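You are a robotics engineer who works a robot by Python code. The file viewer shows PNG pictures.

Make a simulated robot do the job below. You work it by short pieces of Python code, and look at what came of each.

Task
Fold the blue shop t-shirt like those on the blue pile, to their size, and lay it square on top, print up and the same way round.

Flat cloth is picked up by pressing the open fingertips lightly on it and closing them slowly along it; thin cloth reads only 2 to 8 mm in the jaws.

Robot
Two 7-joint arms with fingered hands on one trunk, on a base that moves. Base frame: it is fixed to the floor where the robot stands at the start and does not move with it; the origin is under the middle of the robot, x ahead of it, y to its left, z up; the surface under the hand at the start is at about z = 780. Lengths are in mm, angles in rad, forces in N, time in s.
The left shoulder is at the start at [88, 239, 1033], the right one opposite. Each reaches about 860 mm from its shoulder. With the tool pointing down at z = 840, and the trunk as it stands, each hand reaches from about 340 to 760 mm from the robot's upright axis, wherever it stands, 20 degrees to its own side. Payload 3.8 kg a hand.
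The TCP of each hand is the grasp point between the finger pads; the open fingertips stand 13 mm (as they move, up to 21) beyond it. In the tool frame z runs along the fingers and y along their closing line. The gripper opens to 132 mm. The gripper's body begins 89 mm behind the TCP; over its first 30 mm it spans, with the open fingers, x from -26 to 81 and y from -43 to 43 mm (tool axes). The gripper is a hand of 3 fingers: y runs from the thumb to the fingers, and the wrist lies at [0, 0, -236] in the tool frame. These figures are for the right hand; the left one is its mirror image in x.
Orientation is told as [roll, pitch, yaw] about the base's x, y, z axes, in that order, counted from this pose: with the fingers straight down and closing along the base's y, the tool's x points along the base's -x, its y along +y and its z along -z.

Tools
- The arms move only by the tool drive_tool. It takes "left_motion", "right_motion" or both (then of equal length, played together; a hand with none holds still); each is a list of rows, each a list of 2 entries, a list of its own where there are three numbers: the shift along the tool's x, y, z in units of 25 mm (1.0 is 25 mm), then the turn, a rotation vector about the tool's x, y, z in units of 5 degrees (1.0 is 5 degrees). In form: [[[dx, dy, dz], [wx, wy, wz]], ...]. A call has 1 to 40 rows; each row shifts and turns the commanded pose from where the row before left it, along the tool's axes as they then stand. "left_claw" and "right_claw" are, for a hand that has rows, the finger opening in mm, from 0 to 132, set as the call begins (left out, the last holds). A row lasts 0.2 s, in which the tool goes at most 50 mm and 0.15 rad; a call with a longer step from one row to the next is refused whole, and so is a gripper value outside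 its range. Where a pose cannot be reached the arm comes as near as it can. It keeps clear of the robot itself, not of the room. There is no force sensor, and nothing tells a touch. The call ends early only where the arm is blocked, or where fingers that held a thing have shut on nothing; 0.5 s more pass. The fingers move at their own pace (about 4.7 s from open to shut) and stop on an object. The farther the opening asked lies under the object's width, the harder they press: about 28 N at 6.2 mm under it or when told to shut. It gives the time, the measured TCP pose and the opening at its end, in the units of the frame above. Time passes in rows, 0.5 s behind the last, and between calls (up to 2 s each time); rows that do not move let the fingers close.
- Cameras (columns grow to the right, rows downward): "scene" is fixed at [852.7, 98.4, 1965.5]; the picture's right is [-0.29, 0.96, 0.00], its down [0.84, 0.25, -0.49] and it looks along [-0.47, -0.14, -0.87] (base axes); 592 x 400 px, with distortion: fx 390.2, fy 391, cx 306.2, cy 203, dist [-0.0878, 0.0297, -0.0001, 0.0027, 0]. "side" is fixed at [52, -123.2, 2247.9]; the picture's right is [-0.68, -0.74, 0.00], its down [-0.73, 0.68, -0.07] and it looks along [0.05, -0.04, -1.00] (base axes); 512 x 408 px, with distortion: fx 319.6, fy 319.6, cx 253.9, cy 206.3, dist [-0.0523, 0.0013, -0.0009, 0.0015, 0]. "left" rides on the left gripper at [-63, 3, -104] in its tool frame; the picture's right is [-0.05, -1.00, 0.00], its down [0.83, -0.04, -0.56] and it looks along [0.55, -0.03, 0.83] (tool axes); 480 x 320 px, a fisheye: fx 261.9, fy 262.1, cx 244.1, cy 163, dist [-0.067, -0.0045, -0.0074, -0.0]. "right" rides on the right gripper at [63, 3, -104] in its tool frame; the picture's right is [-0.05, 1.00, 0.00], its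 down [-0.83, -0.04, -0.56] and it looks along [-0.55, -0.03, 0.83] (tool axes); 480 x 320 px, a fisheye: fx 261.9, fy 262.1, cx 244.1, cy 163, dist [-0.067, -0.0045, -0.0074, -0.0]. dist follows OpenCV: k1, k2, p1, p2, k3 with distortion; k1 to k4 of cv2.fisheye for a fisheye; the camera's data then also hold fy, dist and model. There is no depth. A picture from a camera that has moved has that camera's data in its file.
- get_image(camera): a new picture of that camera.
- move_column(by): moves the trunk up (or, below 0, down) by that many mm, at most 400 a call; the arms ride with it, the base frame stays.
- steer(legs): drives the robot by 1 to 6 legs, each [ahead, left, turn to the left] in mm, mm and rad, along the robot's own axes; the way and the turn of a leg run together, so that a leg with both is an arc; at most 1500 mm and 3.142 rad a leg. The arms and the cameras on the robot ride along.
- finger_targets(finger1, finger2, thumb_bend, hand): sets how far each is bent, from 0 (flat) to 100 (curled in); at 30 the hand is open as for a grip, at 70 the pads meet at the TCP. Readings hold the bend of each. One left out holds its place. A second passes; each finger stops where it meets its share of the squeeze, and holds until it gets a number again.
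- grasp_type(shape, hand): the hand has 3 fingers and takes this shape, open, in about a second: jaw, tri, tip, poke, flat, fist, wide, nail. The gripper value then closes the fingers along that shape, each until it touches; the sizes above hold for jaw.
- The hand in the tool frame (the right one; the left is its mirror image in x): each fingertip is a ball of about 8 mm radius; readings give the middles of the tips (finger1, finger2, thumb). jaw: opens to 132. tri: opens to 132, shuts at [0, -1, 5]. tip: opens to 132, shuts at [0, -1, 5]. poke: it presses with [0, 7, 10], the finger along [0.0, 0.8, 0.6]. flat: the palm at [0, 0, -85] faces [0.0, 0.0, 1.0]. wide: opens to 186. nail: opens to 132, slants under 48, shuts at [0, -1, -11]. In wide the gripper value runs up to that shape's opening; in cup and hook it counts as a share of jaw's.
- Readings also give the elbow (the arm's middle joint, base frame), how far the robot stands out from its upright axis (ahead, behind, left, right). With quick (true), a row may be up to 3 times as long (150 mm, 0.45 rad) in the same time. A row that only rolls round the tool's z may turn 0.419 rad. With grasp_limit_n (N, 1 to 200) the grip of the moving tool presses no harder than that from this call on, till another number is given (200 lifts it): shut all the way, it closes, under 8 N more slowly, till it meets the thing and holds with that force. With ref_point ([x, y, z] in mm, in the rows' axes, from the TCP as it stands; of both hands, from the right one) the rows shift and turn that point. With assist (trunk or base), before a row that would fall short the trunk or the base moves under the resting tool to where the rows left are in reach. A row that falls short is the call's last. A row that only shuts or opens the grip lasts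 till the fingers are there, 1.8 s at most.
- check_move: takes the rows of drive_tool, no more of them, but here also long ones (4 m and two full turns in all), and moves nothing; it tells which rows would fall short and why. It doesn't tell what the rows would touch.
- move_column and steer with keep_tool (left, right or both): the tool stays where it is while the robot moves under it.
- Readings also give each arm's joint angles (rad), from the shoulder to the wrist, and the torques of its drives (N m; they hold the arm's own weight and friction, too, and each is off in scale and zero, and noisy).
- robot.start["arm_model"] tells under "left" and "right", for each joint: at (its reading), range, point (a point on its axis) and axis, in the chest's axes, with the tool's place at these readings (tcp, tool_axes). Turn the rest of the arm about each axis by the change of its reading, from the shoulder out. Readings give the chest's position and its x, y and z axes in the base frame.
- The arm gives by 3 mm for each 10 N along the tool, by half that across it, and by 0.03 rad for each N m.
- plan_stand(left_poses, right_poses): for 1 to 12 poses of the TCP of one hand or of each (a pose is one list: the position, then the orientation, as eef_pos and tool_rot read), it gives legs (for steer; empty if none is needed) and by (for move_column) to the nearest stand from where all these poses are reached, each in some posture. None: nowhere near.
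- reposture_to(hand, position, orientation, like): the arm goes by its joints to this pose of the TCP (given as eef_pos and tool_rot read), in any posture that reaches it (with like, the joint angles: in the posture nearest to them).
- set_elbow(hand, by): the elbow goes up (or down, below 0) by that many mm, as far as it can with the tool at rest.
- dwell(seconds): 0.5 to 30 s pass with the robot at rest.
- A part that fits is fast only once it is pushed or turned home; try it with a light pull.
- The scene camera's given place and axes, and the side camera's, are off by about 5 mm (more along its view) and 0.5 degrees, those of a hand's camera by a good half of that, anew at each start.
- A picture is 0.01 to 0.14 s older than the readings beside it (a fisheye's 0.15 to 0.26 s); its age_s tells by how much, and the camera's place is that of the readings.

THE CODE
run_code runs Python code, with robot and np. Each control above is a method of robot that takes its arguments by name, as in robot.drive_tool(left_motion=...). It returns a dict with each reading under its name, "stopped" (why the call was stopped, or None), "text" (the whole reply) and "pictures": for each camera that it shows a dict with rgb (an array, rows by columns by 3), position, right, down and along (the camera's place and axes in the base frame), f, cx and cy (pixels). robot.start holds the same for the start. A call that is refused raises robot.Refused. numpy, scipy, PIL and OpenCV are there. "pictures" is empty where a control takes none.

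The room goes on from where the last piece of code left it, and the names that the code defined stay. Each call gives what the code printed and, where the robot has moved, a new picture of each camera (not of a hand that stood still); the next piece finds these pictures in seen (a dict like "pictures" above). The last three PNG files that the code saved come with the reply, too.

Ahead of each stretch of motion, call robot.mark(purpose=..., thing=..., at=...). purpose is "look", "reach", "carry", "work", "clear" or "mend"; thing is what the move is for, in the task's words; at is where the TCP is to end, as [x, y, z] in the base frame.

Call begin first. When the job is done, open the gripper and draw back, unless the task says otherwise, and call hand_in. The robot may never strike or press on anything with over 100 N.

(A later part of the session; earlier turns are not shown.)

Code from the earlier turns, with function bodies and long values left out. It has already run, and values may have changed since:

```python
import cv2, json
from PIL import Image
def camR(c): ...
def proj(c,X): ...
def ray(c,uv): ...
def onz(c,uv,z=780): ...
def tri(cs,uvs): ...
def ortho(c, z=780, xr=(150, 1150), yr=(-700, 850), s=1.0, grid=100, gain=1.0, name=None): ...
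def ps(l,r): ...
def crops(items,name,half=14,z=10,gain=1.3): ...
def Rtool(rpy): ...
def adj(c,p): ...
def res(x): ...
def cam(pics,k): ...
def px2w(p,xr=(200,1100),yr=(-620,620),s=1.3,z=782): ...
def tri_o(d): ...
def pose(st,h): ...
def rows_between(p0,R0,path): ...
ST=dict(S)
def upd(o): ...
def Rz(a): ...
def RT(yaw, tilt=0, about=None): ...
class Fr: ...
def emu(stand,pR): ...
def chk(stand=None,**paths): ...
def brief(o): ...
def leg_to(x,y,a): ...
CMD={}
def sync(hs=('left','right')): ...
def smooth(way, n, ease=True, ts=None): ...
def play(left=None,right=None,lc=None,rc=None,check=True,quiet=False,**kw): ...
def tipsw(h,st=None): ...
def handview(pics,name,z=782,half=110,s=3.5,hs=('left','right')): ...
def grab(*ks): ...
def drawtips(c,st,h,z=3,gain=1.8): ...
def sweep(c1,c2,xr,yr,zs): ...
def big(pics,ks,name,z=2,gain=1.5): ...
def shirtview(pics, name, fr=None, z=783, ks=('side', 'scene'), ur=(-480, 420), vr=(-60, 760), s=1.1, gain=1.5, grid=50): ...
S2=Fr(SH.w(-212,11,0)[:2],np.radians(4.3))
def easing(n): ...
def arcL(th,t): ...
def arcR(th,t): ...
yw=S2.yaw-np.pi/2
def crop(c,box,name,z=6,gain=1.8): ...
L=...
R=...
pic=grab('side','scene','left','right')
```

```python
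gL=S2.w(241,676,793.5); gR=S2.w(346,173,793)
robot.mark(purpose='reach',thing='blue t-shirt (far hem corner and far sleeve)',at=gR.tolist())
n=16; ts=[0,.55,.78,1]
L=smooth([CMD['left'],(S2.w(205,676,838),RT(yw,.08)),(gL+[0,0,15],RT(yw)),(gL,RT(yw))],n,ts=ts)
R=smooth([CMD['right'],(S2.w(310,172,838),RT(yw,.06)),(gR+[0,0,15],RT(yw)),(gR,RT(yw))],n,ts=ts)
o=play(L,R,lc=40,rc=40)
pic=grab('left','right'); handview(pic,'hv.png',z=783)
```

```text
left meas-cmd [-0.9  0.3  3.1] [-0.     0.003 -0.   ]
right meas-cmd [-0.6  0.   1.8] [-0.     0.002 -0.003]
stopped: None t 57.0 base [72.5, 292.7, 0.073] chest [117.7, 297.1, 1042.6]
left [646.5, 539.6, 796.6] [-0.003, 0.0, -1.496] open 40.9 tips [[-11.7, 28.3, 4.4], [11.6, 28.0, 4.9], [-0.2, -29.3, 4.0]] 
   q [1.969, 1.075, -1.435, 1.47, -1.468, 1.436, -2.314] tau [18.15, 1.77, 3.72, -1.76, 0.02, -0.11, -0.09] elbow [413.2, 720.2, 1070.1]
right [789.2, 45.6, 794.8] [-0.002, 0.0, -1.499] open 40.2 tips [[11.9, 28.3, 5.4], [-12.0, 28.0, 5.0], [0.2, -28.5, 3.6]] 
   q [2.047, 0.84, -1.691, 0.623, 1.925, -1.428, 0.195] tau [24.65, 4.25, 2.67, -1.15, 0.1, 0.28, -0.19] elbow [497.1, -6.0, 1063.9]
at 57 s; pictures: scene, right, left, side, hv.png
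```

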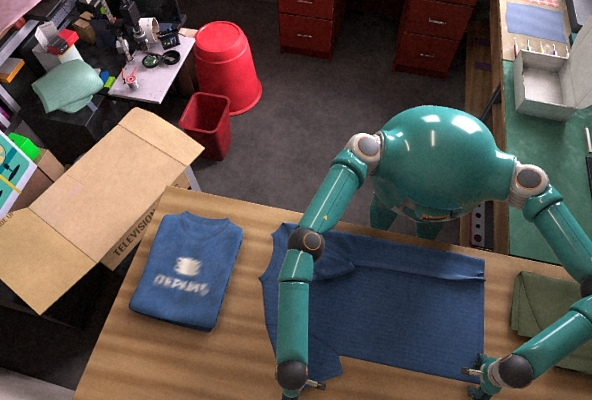

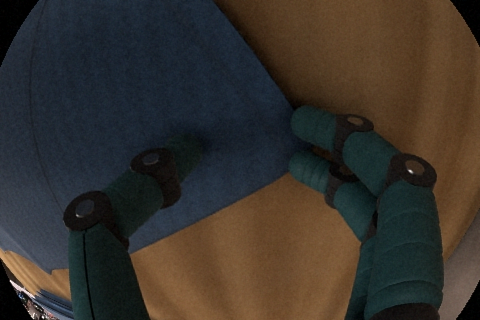

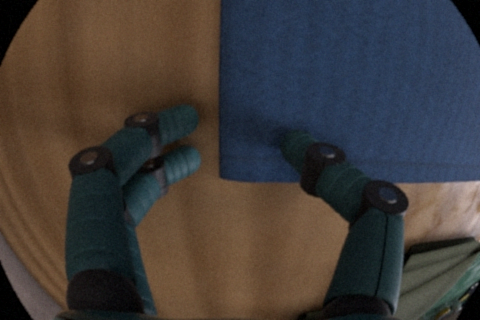

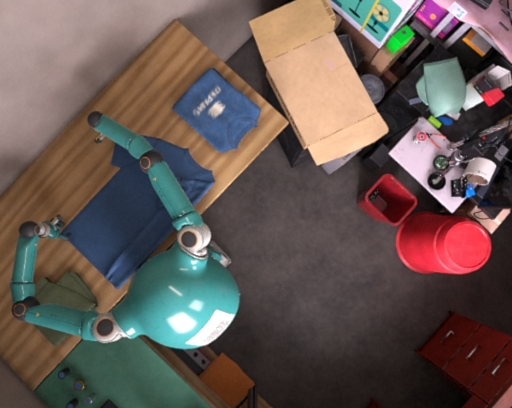

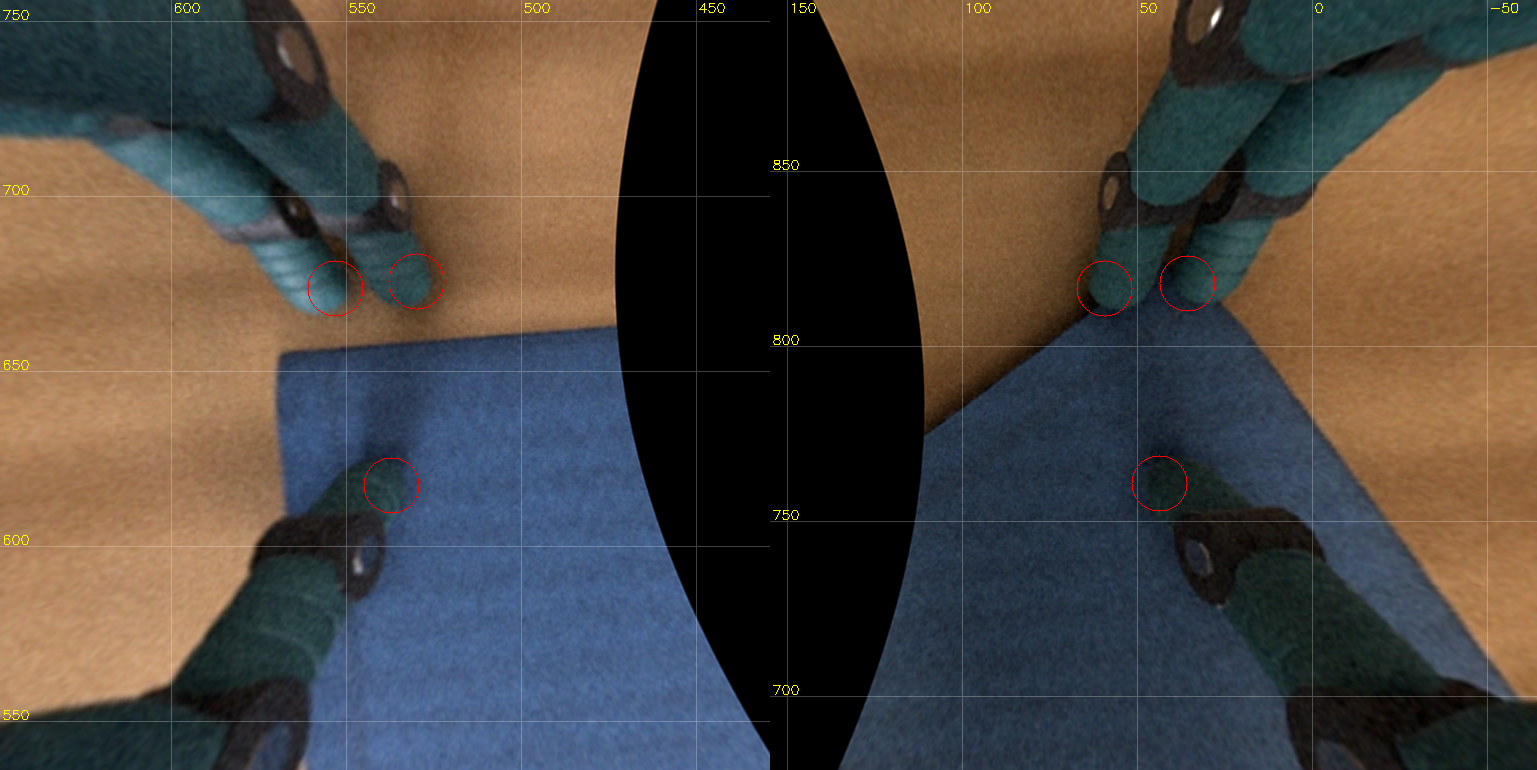

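```python
robot.mark(purpose='work',thing='blue t-shirt (pinch far side)',at=S2.w(326,173,792).tolist())
fr_=np.clip((np.arange(1,10)+.5)/7.2,0,1)
L=[(S2.w(241-20*s,676,793.5),RT(yw)) for s in fr_]; R=[(S2.w(346-20*s,173,792),RT(yw)) for s in fr_]
o=play(L,R,lc=0,rc=0)
pic=grab('left','right','side','scene'); big(pic,['left','right'],'hb.png',gain=2); shirtview(pic,'sv.png',fr=S2,ur=(-200,400),z=784,gain=1.8)
```

```text
left meas-cmd [ 1.  -0.2  4.2] [ 0.    -0.002 -0.   ]
right meas-cmd [0.4 0.1 4.2] [ 0.002  0.002 -0.003]
stopped: None t 59.2 base [72.6, 292.7, 0.073] chest [117.8, 297.2, 1042.5]
left [628.4, 537.6, 797.7] [0.002, 0.0, -1.496] open 0.0 tips [[-11.5, 4.6, 6.4], [12.4, 5.5, 7.3], [0.4, -11.1, 3.9]] 
   q [1.963, 1.121, -1.431, 1.573, -1.478, 1.429, -2.255] tau [15.13, 1.22, 2.8, -0.86, 0.29, 0.07, -0.07] elbow [403.8, 730.9, 1072.9]
right [770.2, 44.2, 796.2] [-0.002, 0.002, -1.499] open 0.0 tips [[12.8, 4.2, 6.7], [-12.0, 4.0, 5.2], [0.2, -10.1, 4.7]] 
   q [2.08, 0.949, -1.745, 0.85, 1.944, -1.37, 0.298] tau [21.47, 3.64, 3.0, -1.24, 0.09, 0.2, -0.22] elbow [487.0, -37.2, 1081.0]
at 59 s; pictures: scene, right, left, side, hb.png, sv.png
```

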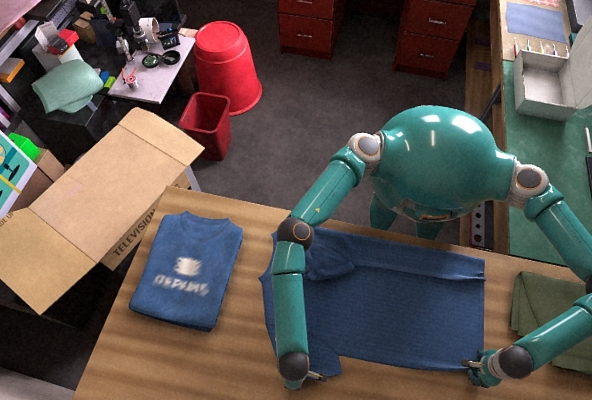

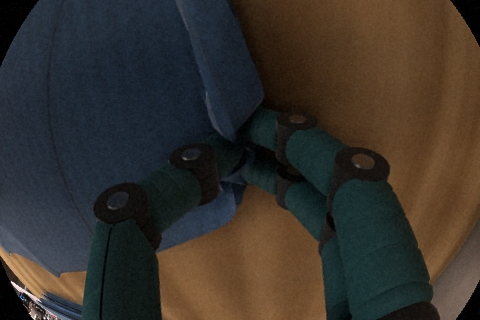

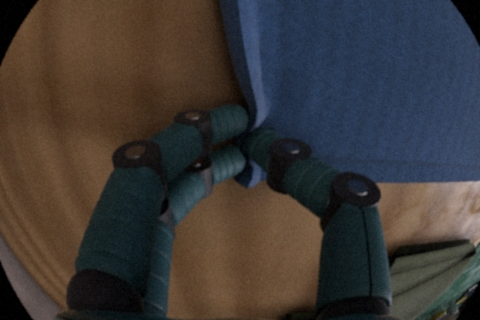

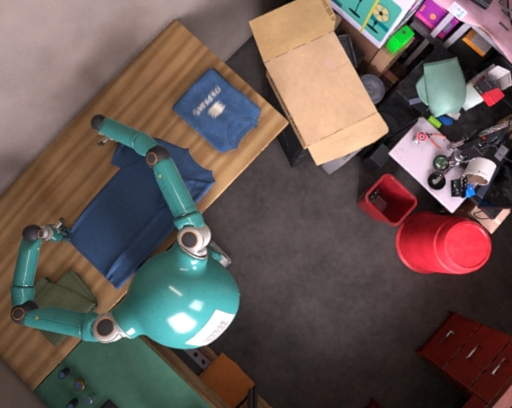

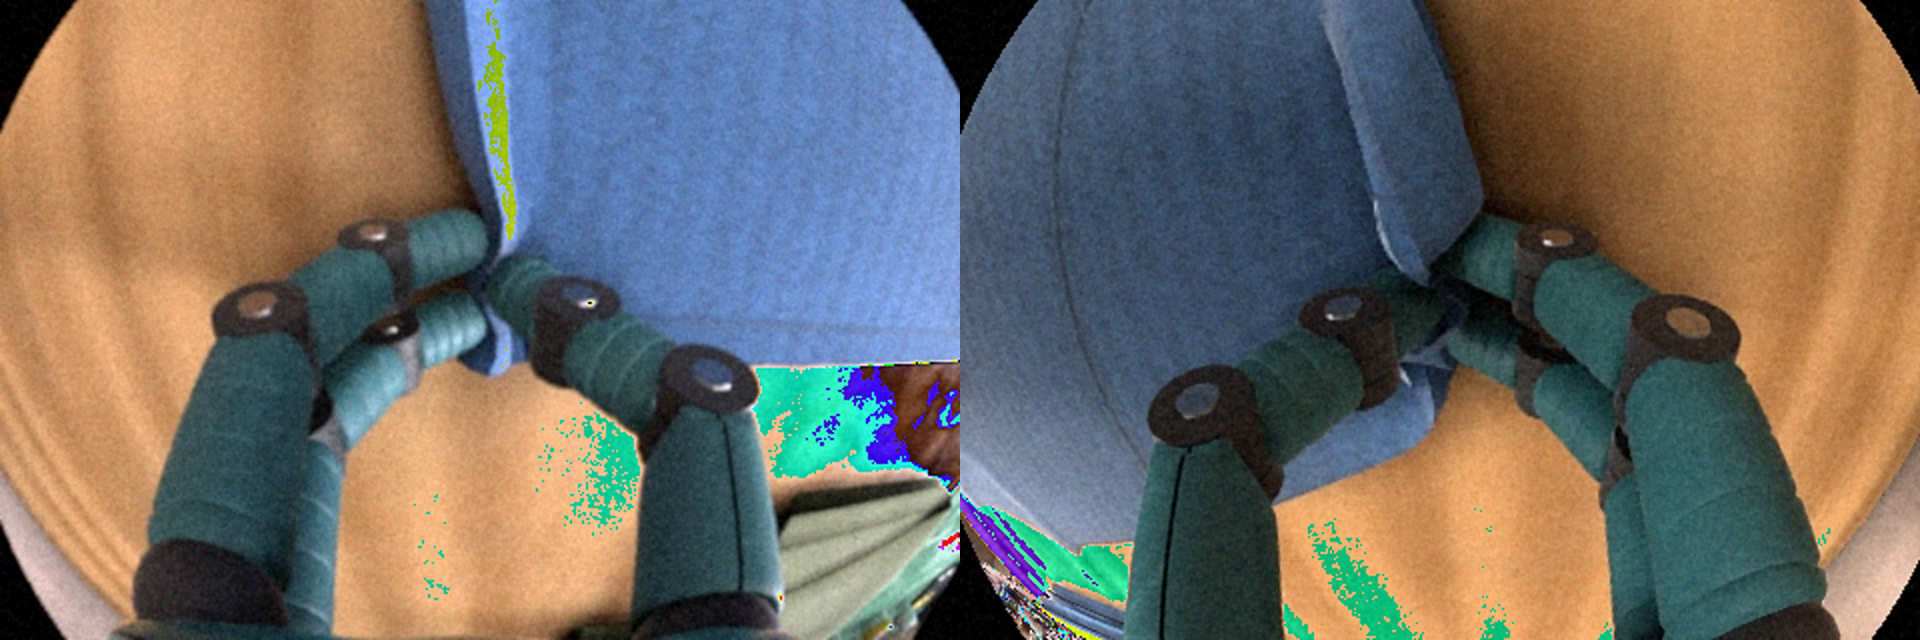

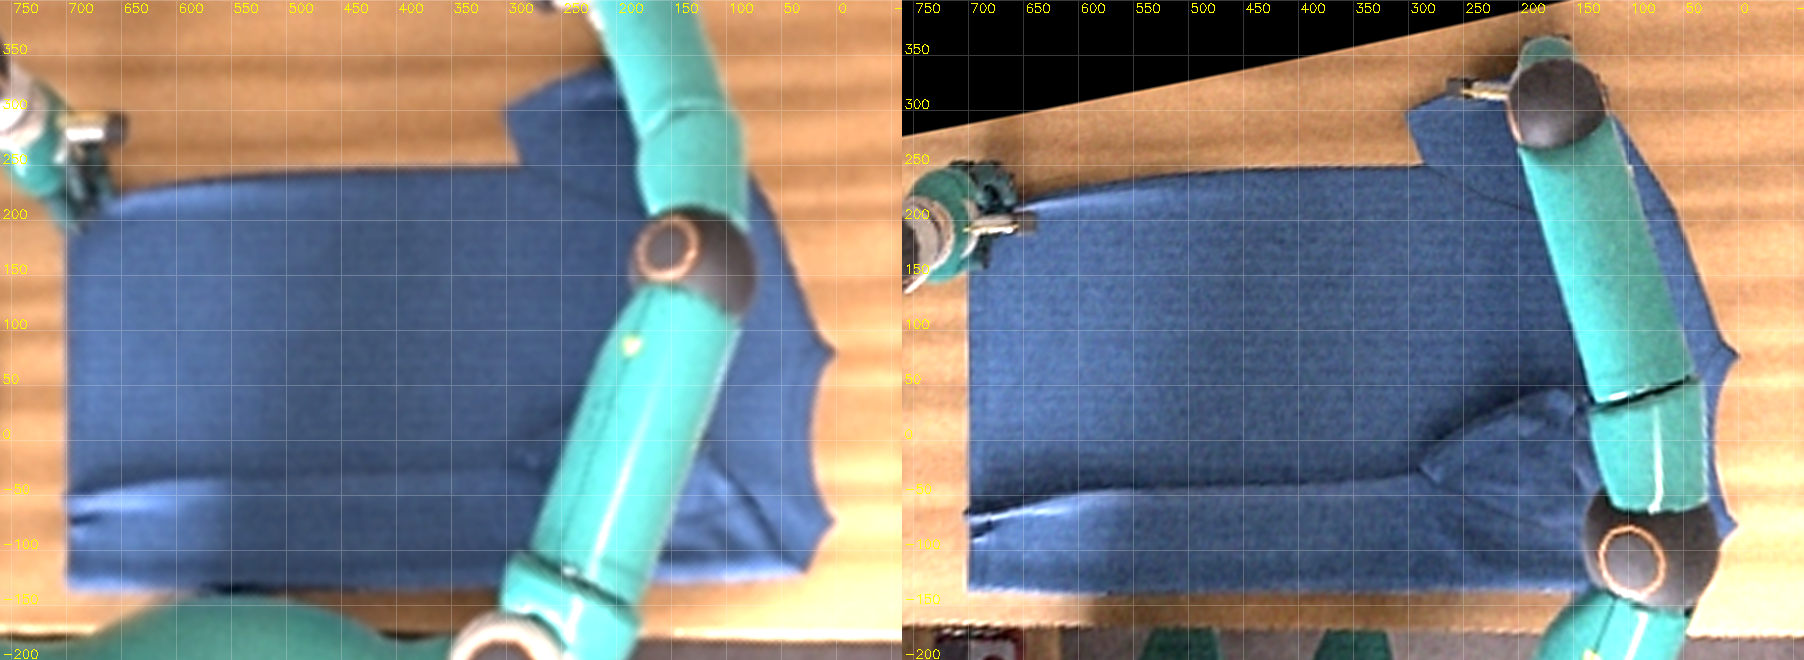

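```python
def big(pics,ks,name,z=2,gain=1.5):
    Image.fromarray(np.hstack([cv2.resize(np.clip(pics[k]['rgb']*float(gain),0,255).astype(np.uint8),None,fx=z,fy=z,interpolation=cv2.INTER_CUBIC) for k in ks])).save(name)
robot.mark(purpose='work',thing='blue t-shirt (fold far side in)',at=S2.w(-45,172,826).tolist())
n=14; ts=[0,.27,.63,1]
L=smooth([CMD['left'],(S2.w(210,676,818),RT(yw,-.03)),(S2.w(180,676,846),RT(yw,-.12)),(S2.w(140,676,863),RT(yw,-.25))],n,ts=ts)
R=smooth([CMD['right'],(S2.w(299,173,850),RT(yw,-.03)),(S2.w(232,173,915),RT(yw,-.12)),(S2.w(143,173,954),RT(yw,-.25))],n,ts=ts)
o=play(L,R)
pic=grab('side','scene'); shirtview(pic,'sv.png',fr=S2,ur=(-200,300),z=784,gain=1.8)
y0=S2.yaw
for stand in [(-100,255,.07),(-130,290,.07),(-110,320,.07)]:
    Rr=[(S2.w(143,173,954),RT(yw,-.25)),(S2.w(45,173,900),RT(yw,-.4)),(S2.w(-50,173,826),RT(yw,-.5)),(S2.w(-110,173,840),RT(yw,-.3)),(S2.w(-90,400,880),RT(yw/2)),(S2.w(-95,700,840),RT(y0)),(S2.w(-95,700,795),RT(y0)),(S2.w(-95,520,950),RT(y0)),(S2.w(-95,365,1080),RT(y0,-.2))]
    Ll=[(S2.w(140,676,863),RT(yw,-.25)),(S2.w(100,676,845),RT(yw,-.4)),(S2.w(60,676,815),RT(yw,-.6)),(S2.w(0,676,830),RT(yw,-.5)),(S2.w(50,690,880),RT(yw/2)),(S2.w(95,700,840),RT(y0)),(S2.w(95,700,795),RT(y0)),(S2.w(95,520,950),RT(y0)),(S2.w(95,365,1080),RT(y0,-.2))]
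    print(stand,chk(stand,left=Ll,right=Rr))
```

```text
left meas-cmd [-0.3  0.2 -0.4] [ 0.002  0.004 -0.002]
right meas-cmd [-0.2 -0.1  0.5] [ 0.002  0.    -0.003]
stopped: None t 62.8 base [72.4, 292.7, 0.073] chest [118.4, 297.0, 1042.5]
left [546.4, 531.9, 862.6] [0.246, 0.002, -1.498] open 0.0 tips [[-12.1, 3.0, 6.0], [12.3, 3.3, 6.5], [0.1, -8.1, 3.2]] 
   q [2.049, 1.4, -1.375, 2.166, -1.621, 1.398, -1.888] tau [16.56, 1.57, 4.87, -2.47, -0.09, 0.11, -0.08] elbow [341.0, 786.1, 1115.0]
right [587.2, 30.2, 954.5] [0.25, 0.002, -1.499] open 0.0 tips [[12.0, 4.6, 6.8], [-11.7, 5.4, 4.7], [0.2, -7.7, 3.6]] 
   q [2.489, 1.676, -1.695, 2.049, 1.765, -1.428, 0.871] tau [13.22, -1.88, 4.91, -1.87, -0.06, 0.54, -0.23] elbow [330.1, -197.1, 1166.0]
(-100, 255, 0.07) left hand would fall short: row 9 (row 9: the arm is stretched; short by 94.0 mm and 0.105 rad; no clear posture reaches the last pose from here; it does with the base 200.0 mm ahead and 0.0 to the left; it does with the tool turned by [-0.332, -0.384, -0.07] rad about the base axes; with assist the robot looks for a place from which the rows are in reach)
(-130, 290, 0.07) left hand would fall short: row 9 (row 9: the arm is stretched; short by 160.0 mm and 0.157 rad; no clear posture reaches the last pose from here; it does with the base 141.0 mm ahead and -141.0 to the left; with assist the robot looks for a place from which the rows are in reach)
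(-110, 320, 0.07) left hand would fall short: row 9 (row 9: the arm is stretched; short by 148.0 mm and 0.157 rad; no clear posture reaches the last pose from here; it does with the base 141.0 mm ahead and -141.0 to the left; with assist the robot looks for a place from which the rows are in reach)
at 64 s; pictures: scene, right, left, side, sv.png
```

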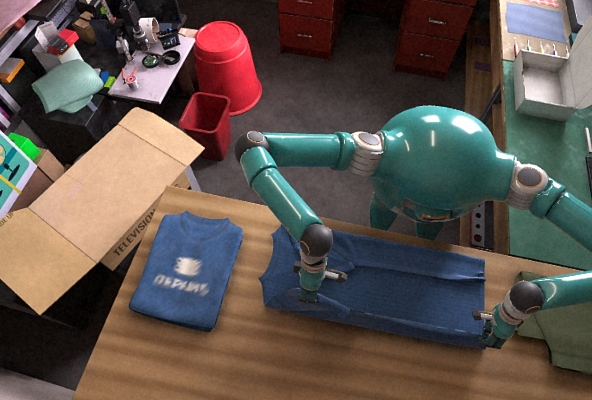

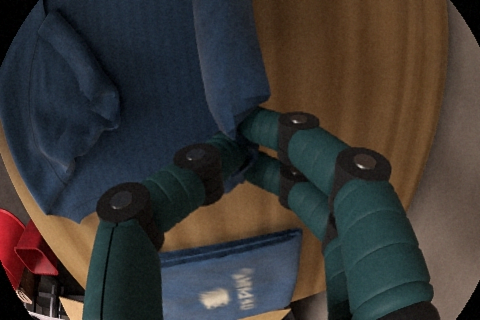

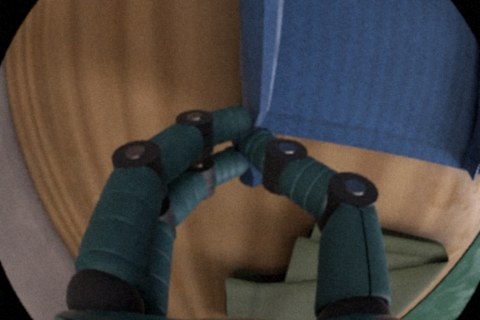

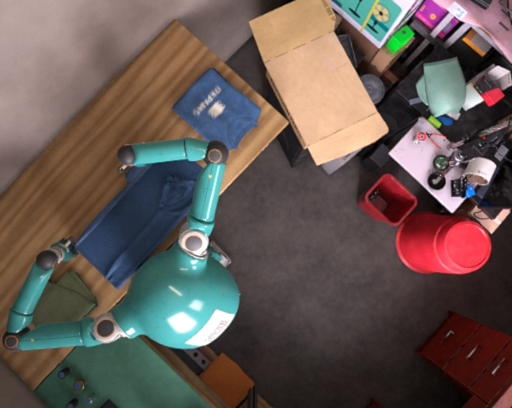

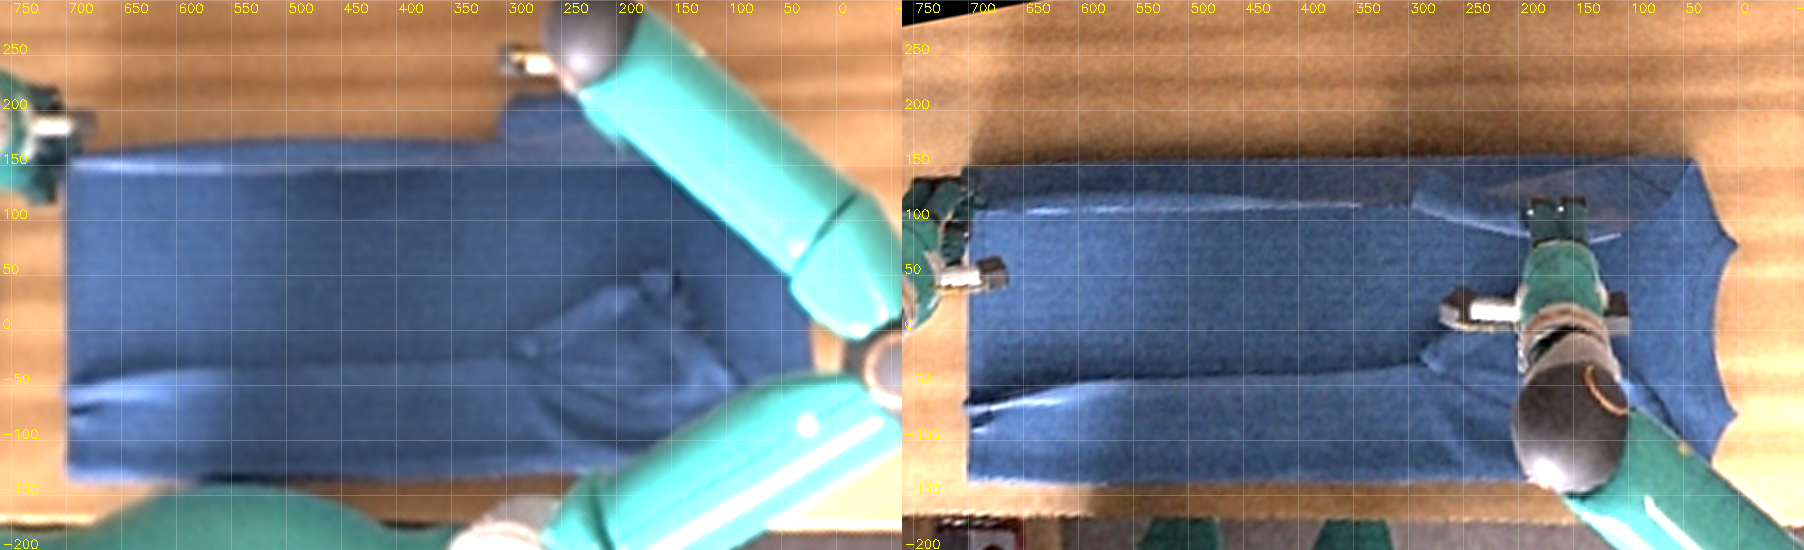

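```python
o=upd(robot.steer(legs=[leg_to(-100,258,.07)],keep_tool='both')); 
print(o['stopped'],o['robot x, y, heading'])
for h in ['left','right']: print(np.array(ST[h+'_eef_pos'])-CMD[h][0])
sync()
n=16; ts=[0,.4,.75,1]
L=smooth([CMD['left'],(S2.w(104,676,854),RT(yw,-.4)),(S2.w(78,676,835),RT(yw,-.55)),(S2.w(66,676,817),RT(yw,-.6))],n,ts=ts)
R=smooth([CMD['right'],(S2.w(55,173,924),RT(yw,-.38)),(S2.w(-10,173,868),RT(yw,-.48)),(S2.w(-38,173,828),RT(yw,-.5))],n,ts=ts)
o=play(L,R)
pic=grab('side','scene'); shirtview(pic,'sv.png',fr=S2,ur=(-200,250),z=786,gain=1.8)
crop(pic['scene'],(250,205,510,360),'c1.png',z=7,gain=2.2)
```

```text
None [-103.0, 258.9, 0.071]
[-2.65477321  2.19484322 -0.1       ]
[-0.36062821  2.25402921  0.2       ]
left meas-cmd [ 0.1  0.  -0.3] [-0.004  0.005 -0.002]
right meas-cmd [0.4 0.5 0. ] [-0.002  0.003  0.002]
stopped: None t 74.2 base [-103.1, 258.9, 0.071] chest [-55.2, 262.4, 1043.4]
left [473.0, 526.2, 816.7] [0.595, -0.004, -1.498] open 0.0 tips [[-12.1, 3.0, 6.0], [12.3, 3.3, 6.5], [0.1, -8.1, 3.2]] 
   q [1.89, 1.368, -1.456, 2.068, -2.147, 1.129, -1.81] tau [16.88, 2.59, 5.16, -1.25, -0.31, -0.02, -0.07] elbow [172.0, 754.2, 1081.0]
right [407.3, 17.3, 828.0] [0.497, -0.002, -1.494] open 0.0 tips [[12.3, 4.9, 6.3], [-11.7, 5.4, 4.7], [0.2, -7.7, 3.6]] 
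   q [2.199, 1.686, -1.819, 2.375, 1.105, -1.058, 1.323] tau [12.02, 0.93, 4.16, -0.34, -0.46, 0.53, -0.17] elbow [162.0, -241.0, 1133.2]
at 74 s; pictures: scene, right, left, side, sv.png, c1.png
```

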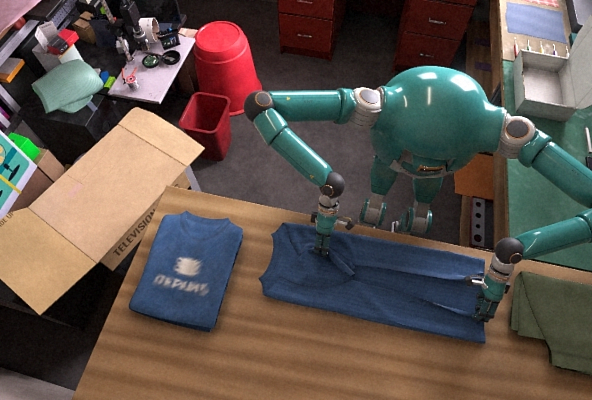

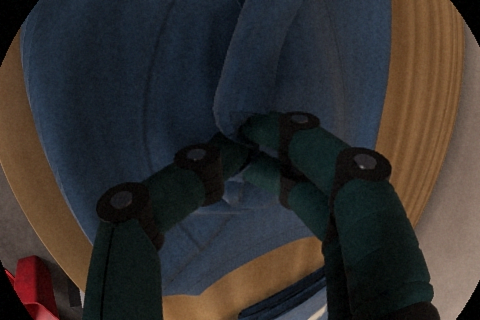

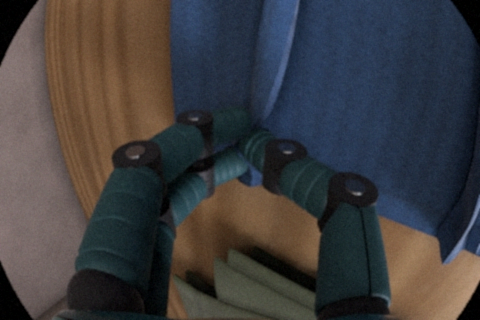

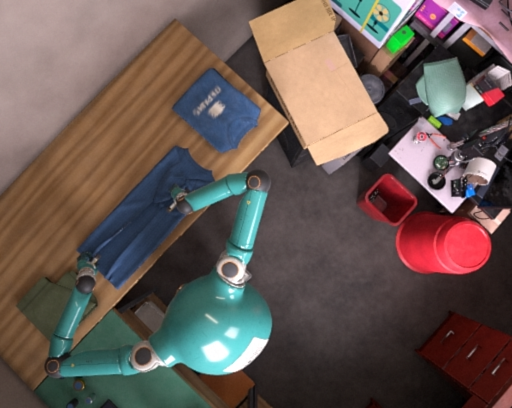

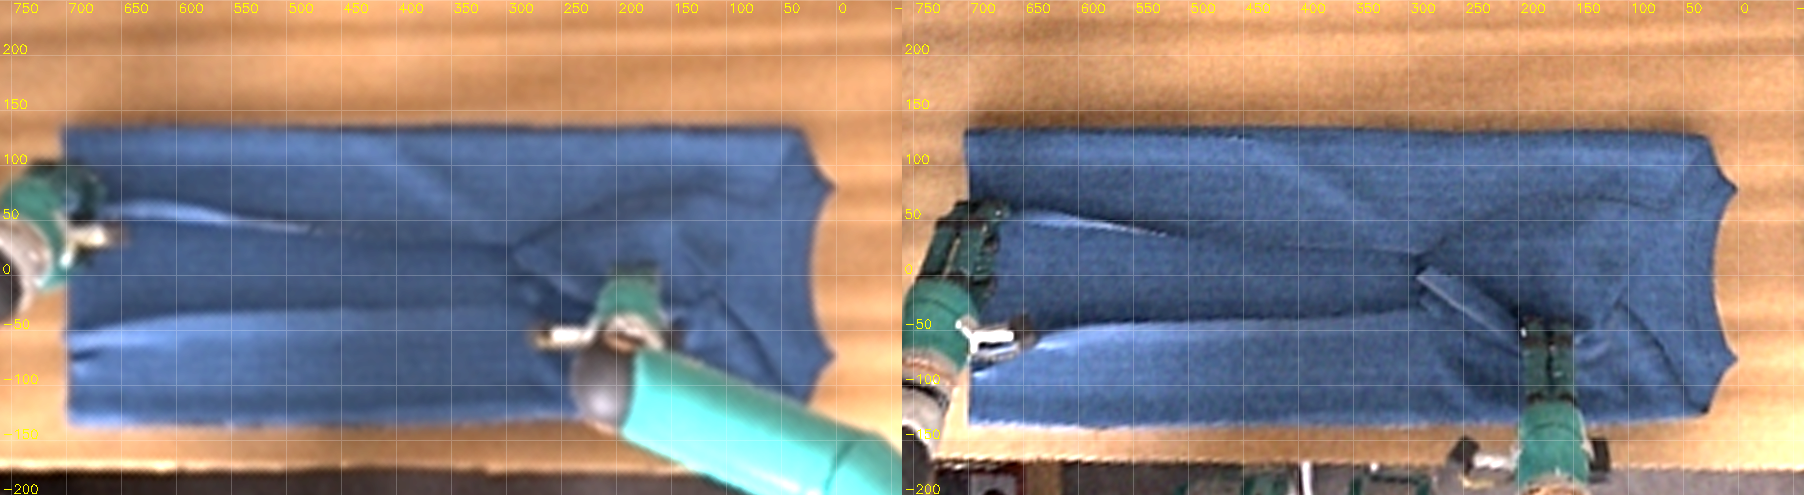

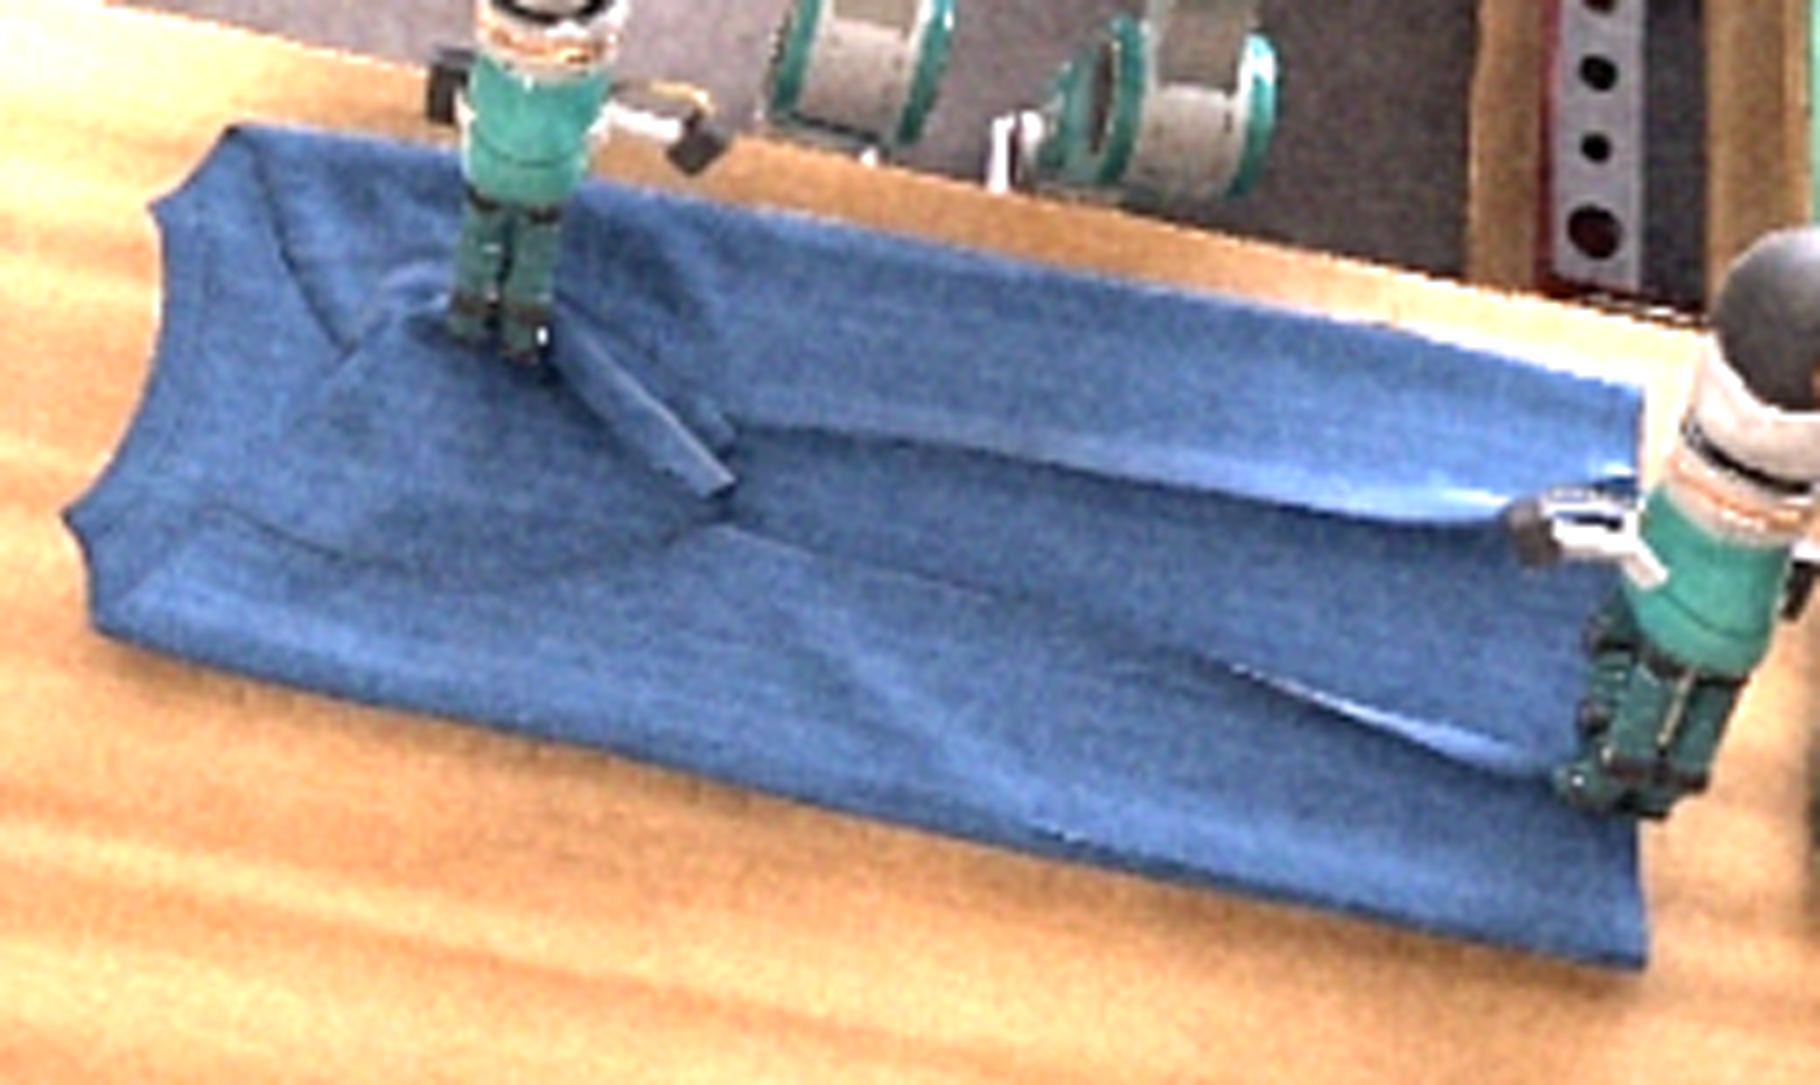

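```python
robot.mark(purpose='clear',thing='blue t-shirt (far flap)',at=S2.w(-125,175,850).tolist())
a=(S2.w(64,676,820),RT(yw,-.55)); b=(S2.w(-41,173,829),RT(yw,-.45))
L=smooth([CMD['left'],a],4)+smooth([a,(S2.w(42,678,807),RT(yw,-.2)),(S2.w(8,680,805),RT(yw,0)),(S2.w(0,682,845),RT(yw,0))],12,ts=[0,.4,.72,1])
R=smooth([CMD['right'],b],4)+smooth([b,(S2.w(-68,173,816),RT(yw,-.15)),(S2.w(-112,173,812),RT(yw,0)),(S2.w(-122,180,850),RT(yw,0))],12,ts=[0,.4,.72,1])
o=play(L,R,lc=24,rc=24)
pic=grab('side','scene','left','right'); shirtview(pic,'sv.png',fr=S2,ur=(-200,250),z=786,gain=1.8)
crop(pic['scene'],(250,205,510,360),'c1.png',z=7,gain=2.2); big(pic,['left','right'],'hb.png',gain=2)
```

```text
left meas-cmd [0.5 0.1 0. ] [-0.002 -0.002 -0.   ]
right meas-cmd [ 0.8 -0.1  0.6] [-0.002 -0.    -0.   ]
stopped: None t 78.0 base [-103.1, 258.9, 0.071] chest [-55.3, 262.3, 1043.9]
left [407.1, 527.3, 845.0] [0.002, -0.002, -1.496] open 24.8 tips [[-11.9, 20.1, 4.6], [11.4, 19.9, 4.5], [-0.2, -20.8, 4.3]] 
   q [2.019, 1.304, -1.41, 1.791, -1.414, 1.48, -2.204] tau [19.17, 2.05, 5.07, -2.33, 0.06, 0.05, -0.01] elbow [191.1, 733.9, 1102.8]
right [323.4, 17.4, 850.6] [0.0, -0.002, -1.496] open 25.2 tips [[11.9, 19.4, 4.7], [-11.9, 19.6, 4.2], [-0.4, -21.4, 5.0]] 
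   q [2.328, 1.648, -1.784, 2.265, 1.772, -1.34, 1.042] tau [13.74, -0.14, 4.73, -0.99, 0.15, 0.32, -0.25] elbow [169.0, -231.1, 1150.1]
at 78 s; pictures: scene, right, left, side, sv.png, c1.png, hb.png
```

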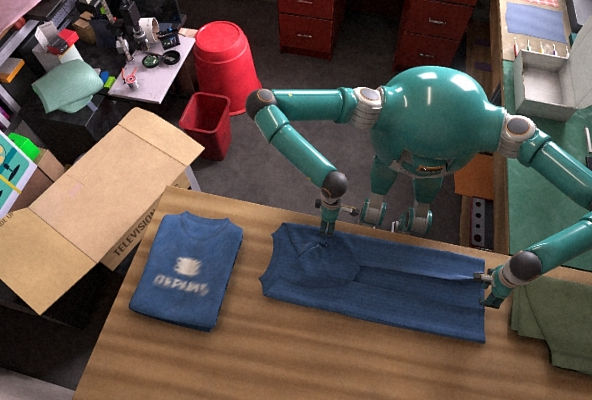

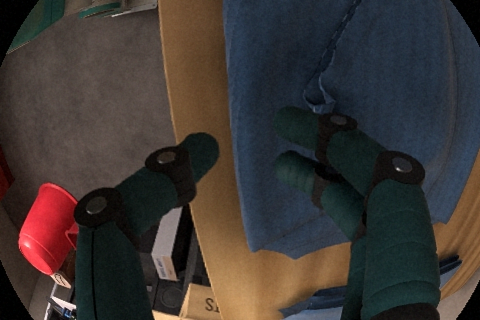

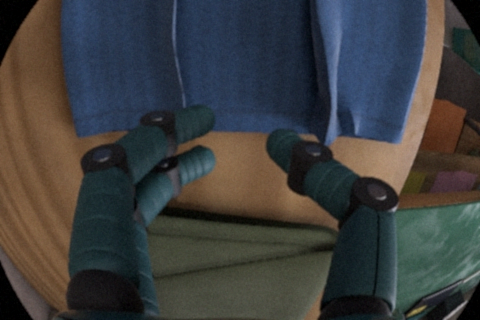

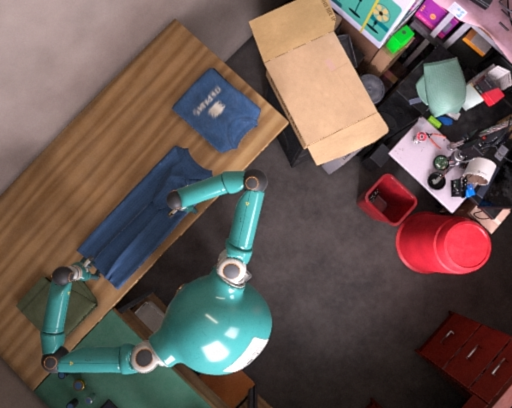

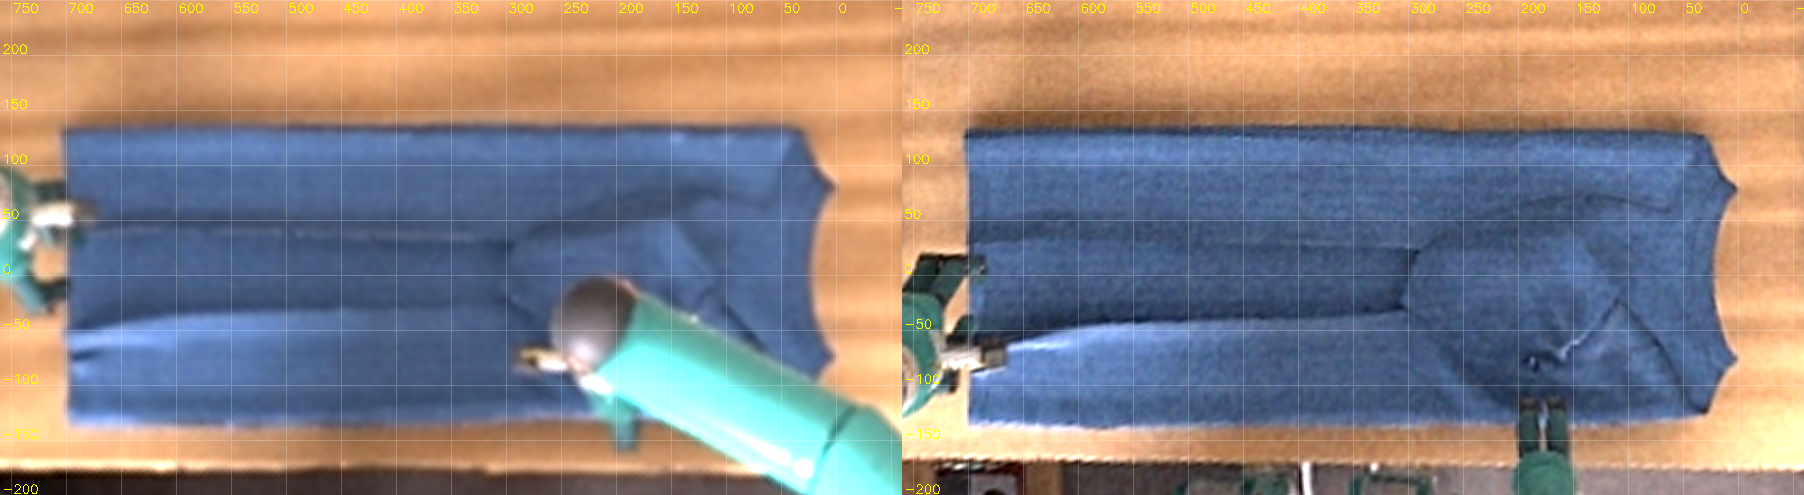

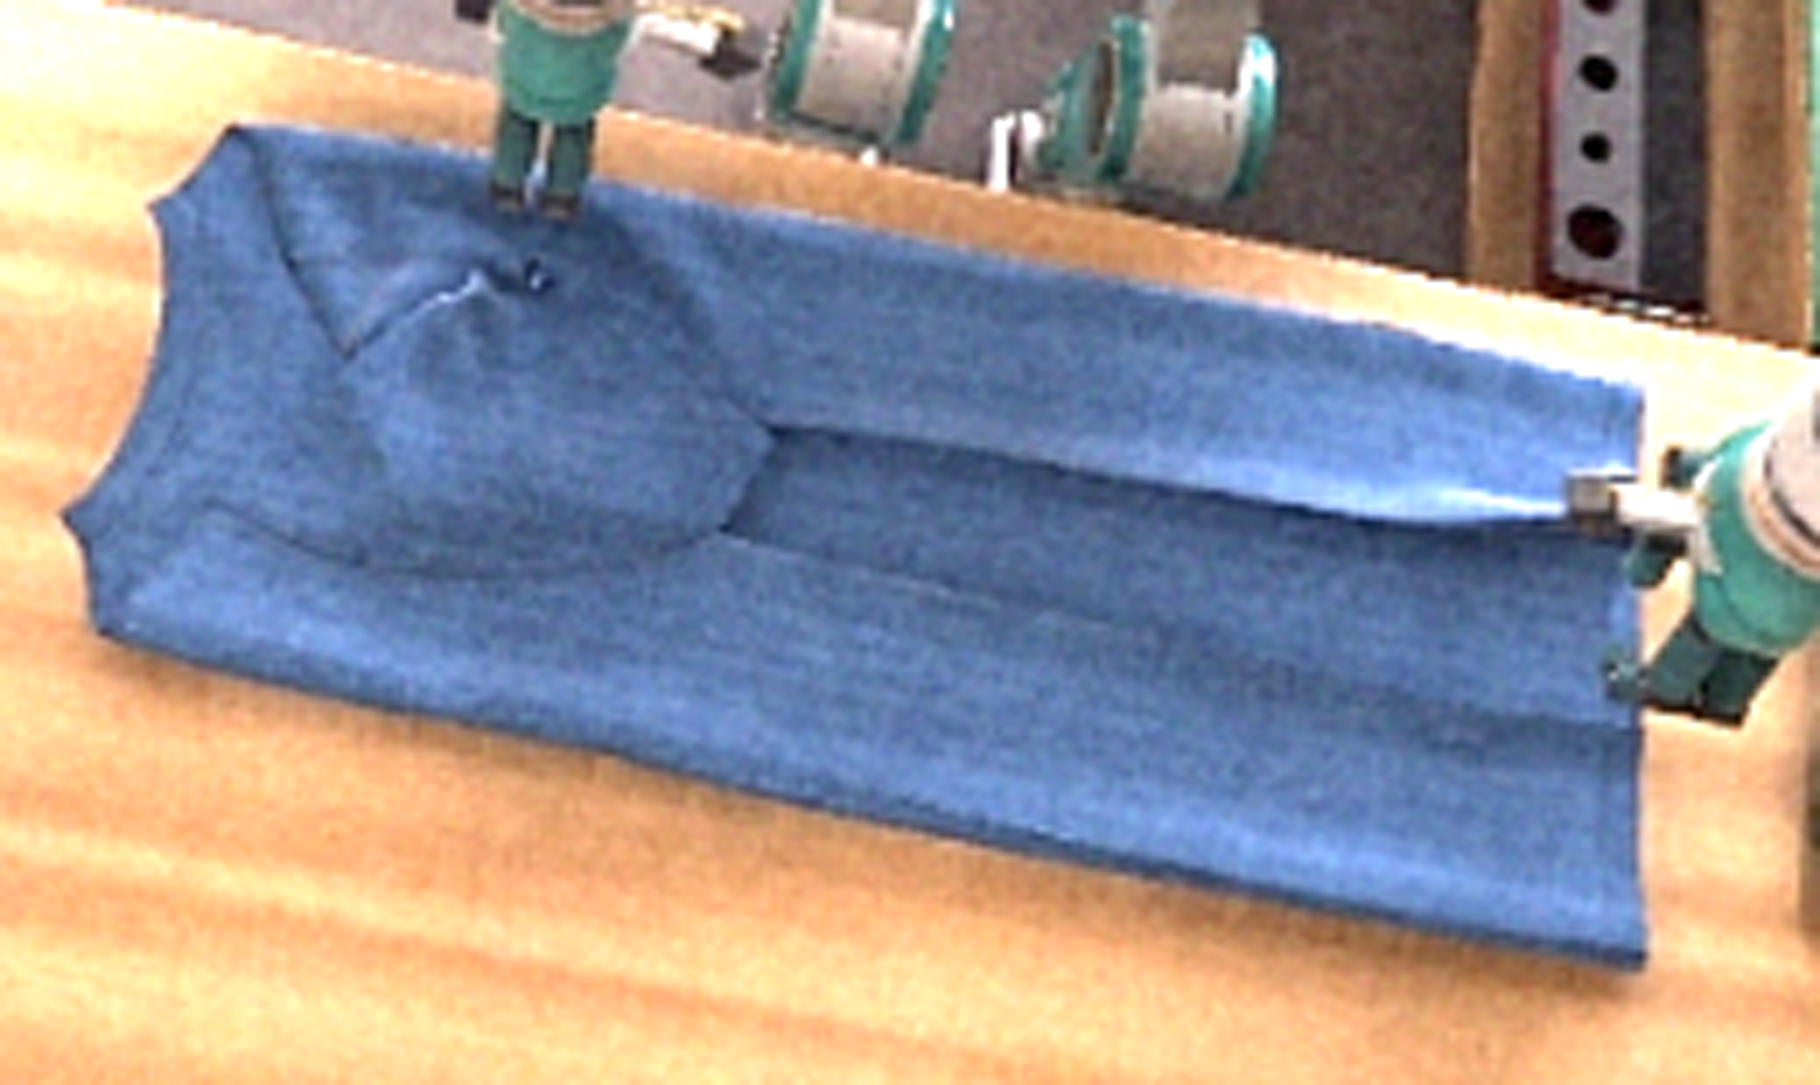

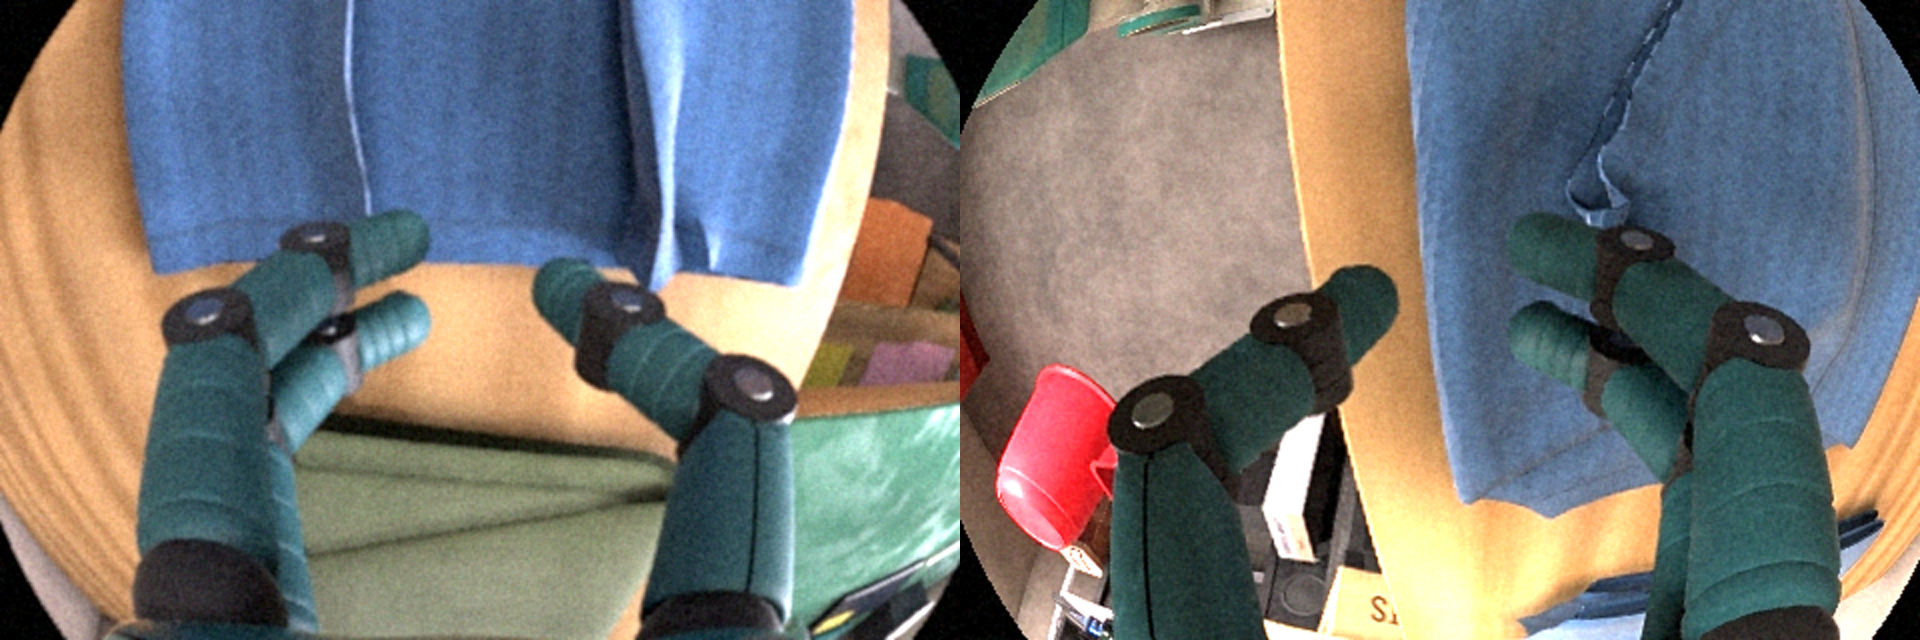

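```python
y0=S2.yaw
gL=S2.w(100,690,793.5); gR=S2.w(-102,690,792.5)
robot.mark(purpose='reach',thing='blue t-shirt (hem corners; stroke the near flap flat on the way)',at=gL.tolist())
n=36
L=smooth([CMD['left'],(S2.w(-85,683,838),RT(yw)),(S2.w(-116,684,815),RT(yw)),(S2.w(-102,684,803.5),RT(yw)),(S2.w(-22,684,803.5),RT(yw)),(S2.w(20,686,826),RT(yw+.3)),(gL+[0,0,28],RT(y0,.06)),(gL,RT(y0,.06))],n,ease=False,ts=[0,4,6.5,8.5,14,17.5,30,36])
R=smooth([CMD['right'],(S2.w(-122,230,862),RT(yw+.3)),(S2.w(-115,420,865),RT(yw+1.2)),(S2.w(-106,620,850),RT(y0,.06)),(gR+[0,0,28],RT(y0,.06)),(gR,RT(y0,.06))],n,ease=False,ts=[0,5,16,25,30,36])
o=play(L,R,lc=36,rc=36)
pic=grab('left','right','side','scene'); handview(pic,'hv.png',z=785); crop(pic['scene'],(250,205,530,360),'c1.png',z=6,gain=2.2)
```

```text
left meas-cmd [0.3 0.8 3.9] [ 0.004  0.    -0.   ]
right meas-cmd [0.2 0.9 2.7] [ 0.004  0.    -0.005]
stopped: None t 85.7 base [-103.1, 258.9, 0.071] chest [-56.2, 262.2, 1043.8]
left [506.0, 543.5, 797.4] [-0.056, 0.0, 0.075] open 37.1 tips [[-12.1, 27.1, 5.5], [12.4, 26.1, 5.3], [0.3, -27.7, 3.7]] 
   q [1.998, 1.077, -1.518, 1.267, -1.358, 1.375, -0.96] tau [18.65, 2.13, 3.15, -1.22, 0.0, -0.1, -0.04] elbow [239.0, 684.0, 1076.9]
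right [304.5, 528.4, 795.2] [-0.056, 0.0, 0.07] open 37.1 tips [[12.0, 24.8, 5.7], [-11.8, 25.5, 4.4], [0.0, -27.3, 3.6]] 
   q [2.335, -0.087, -1.602, 0.855, 1.883, -1.431, -0.175] tau [18.83, 5.83, 3.1, -0.48, -0.04, 0.17, -0.2] elbow [244.9, 252.9, 1079.0]
at 86 s; pictures: scene, right, left, side, hv.png, c1.png
```

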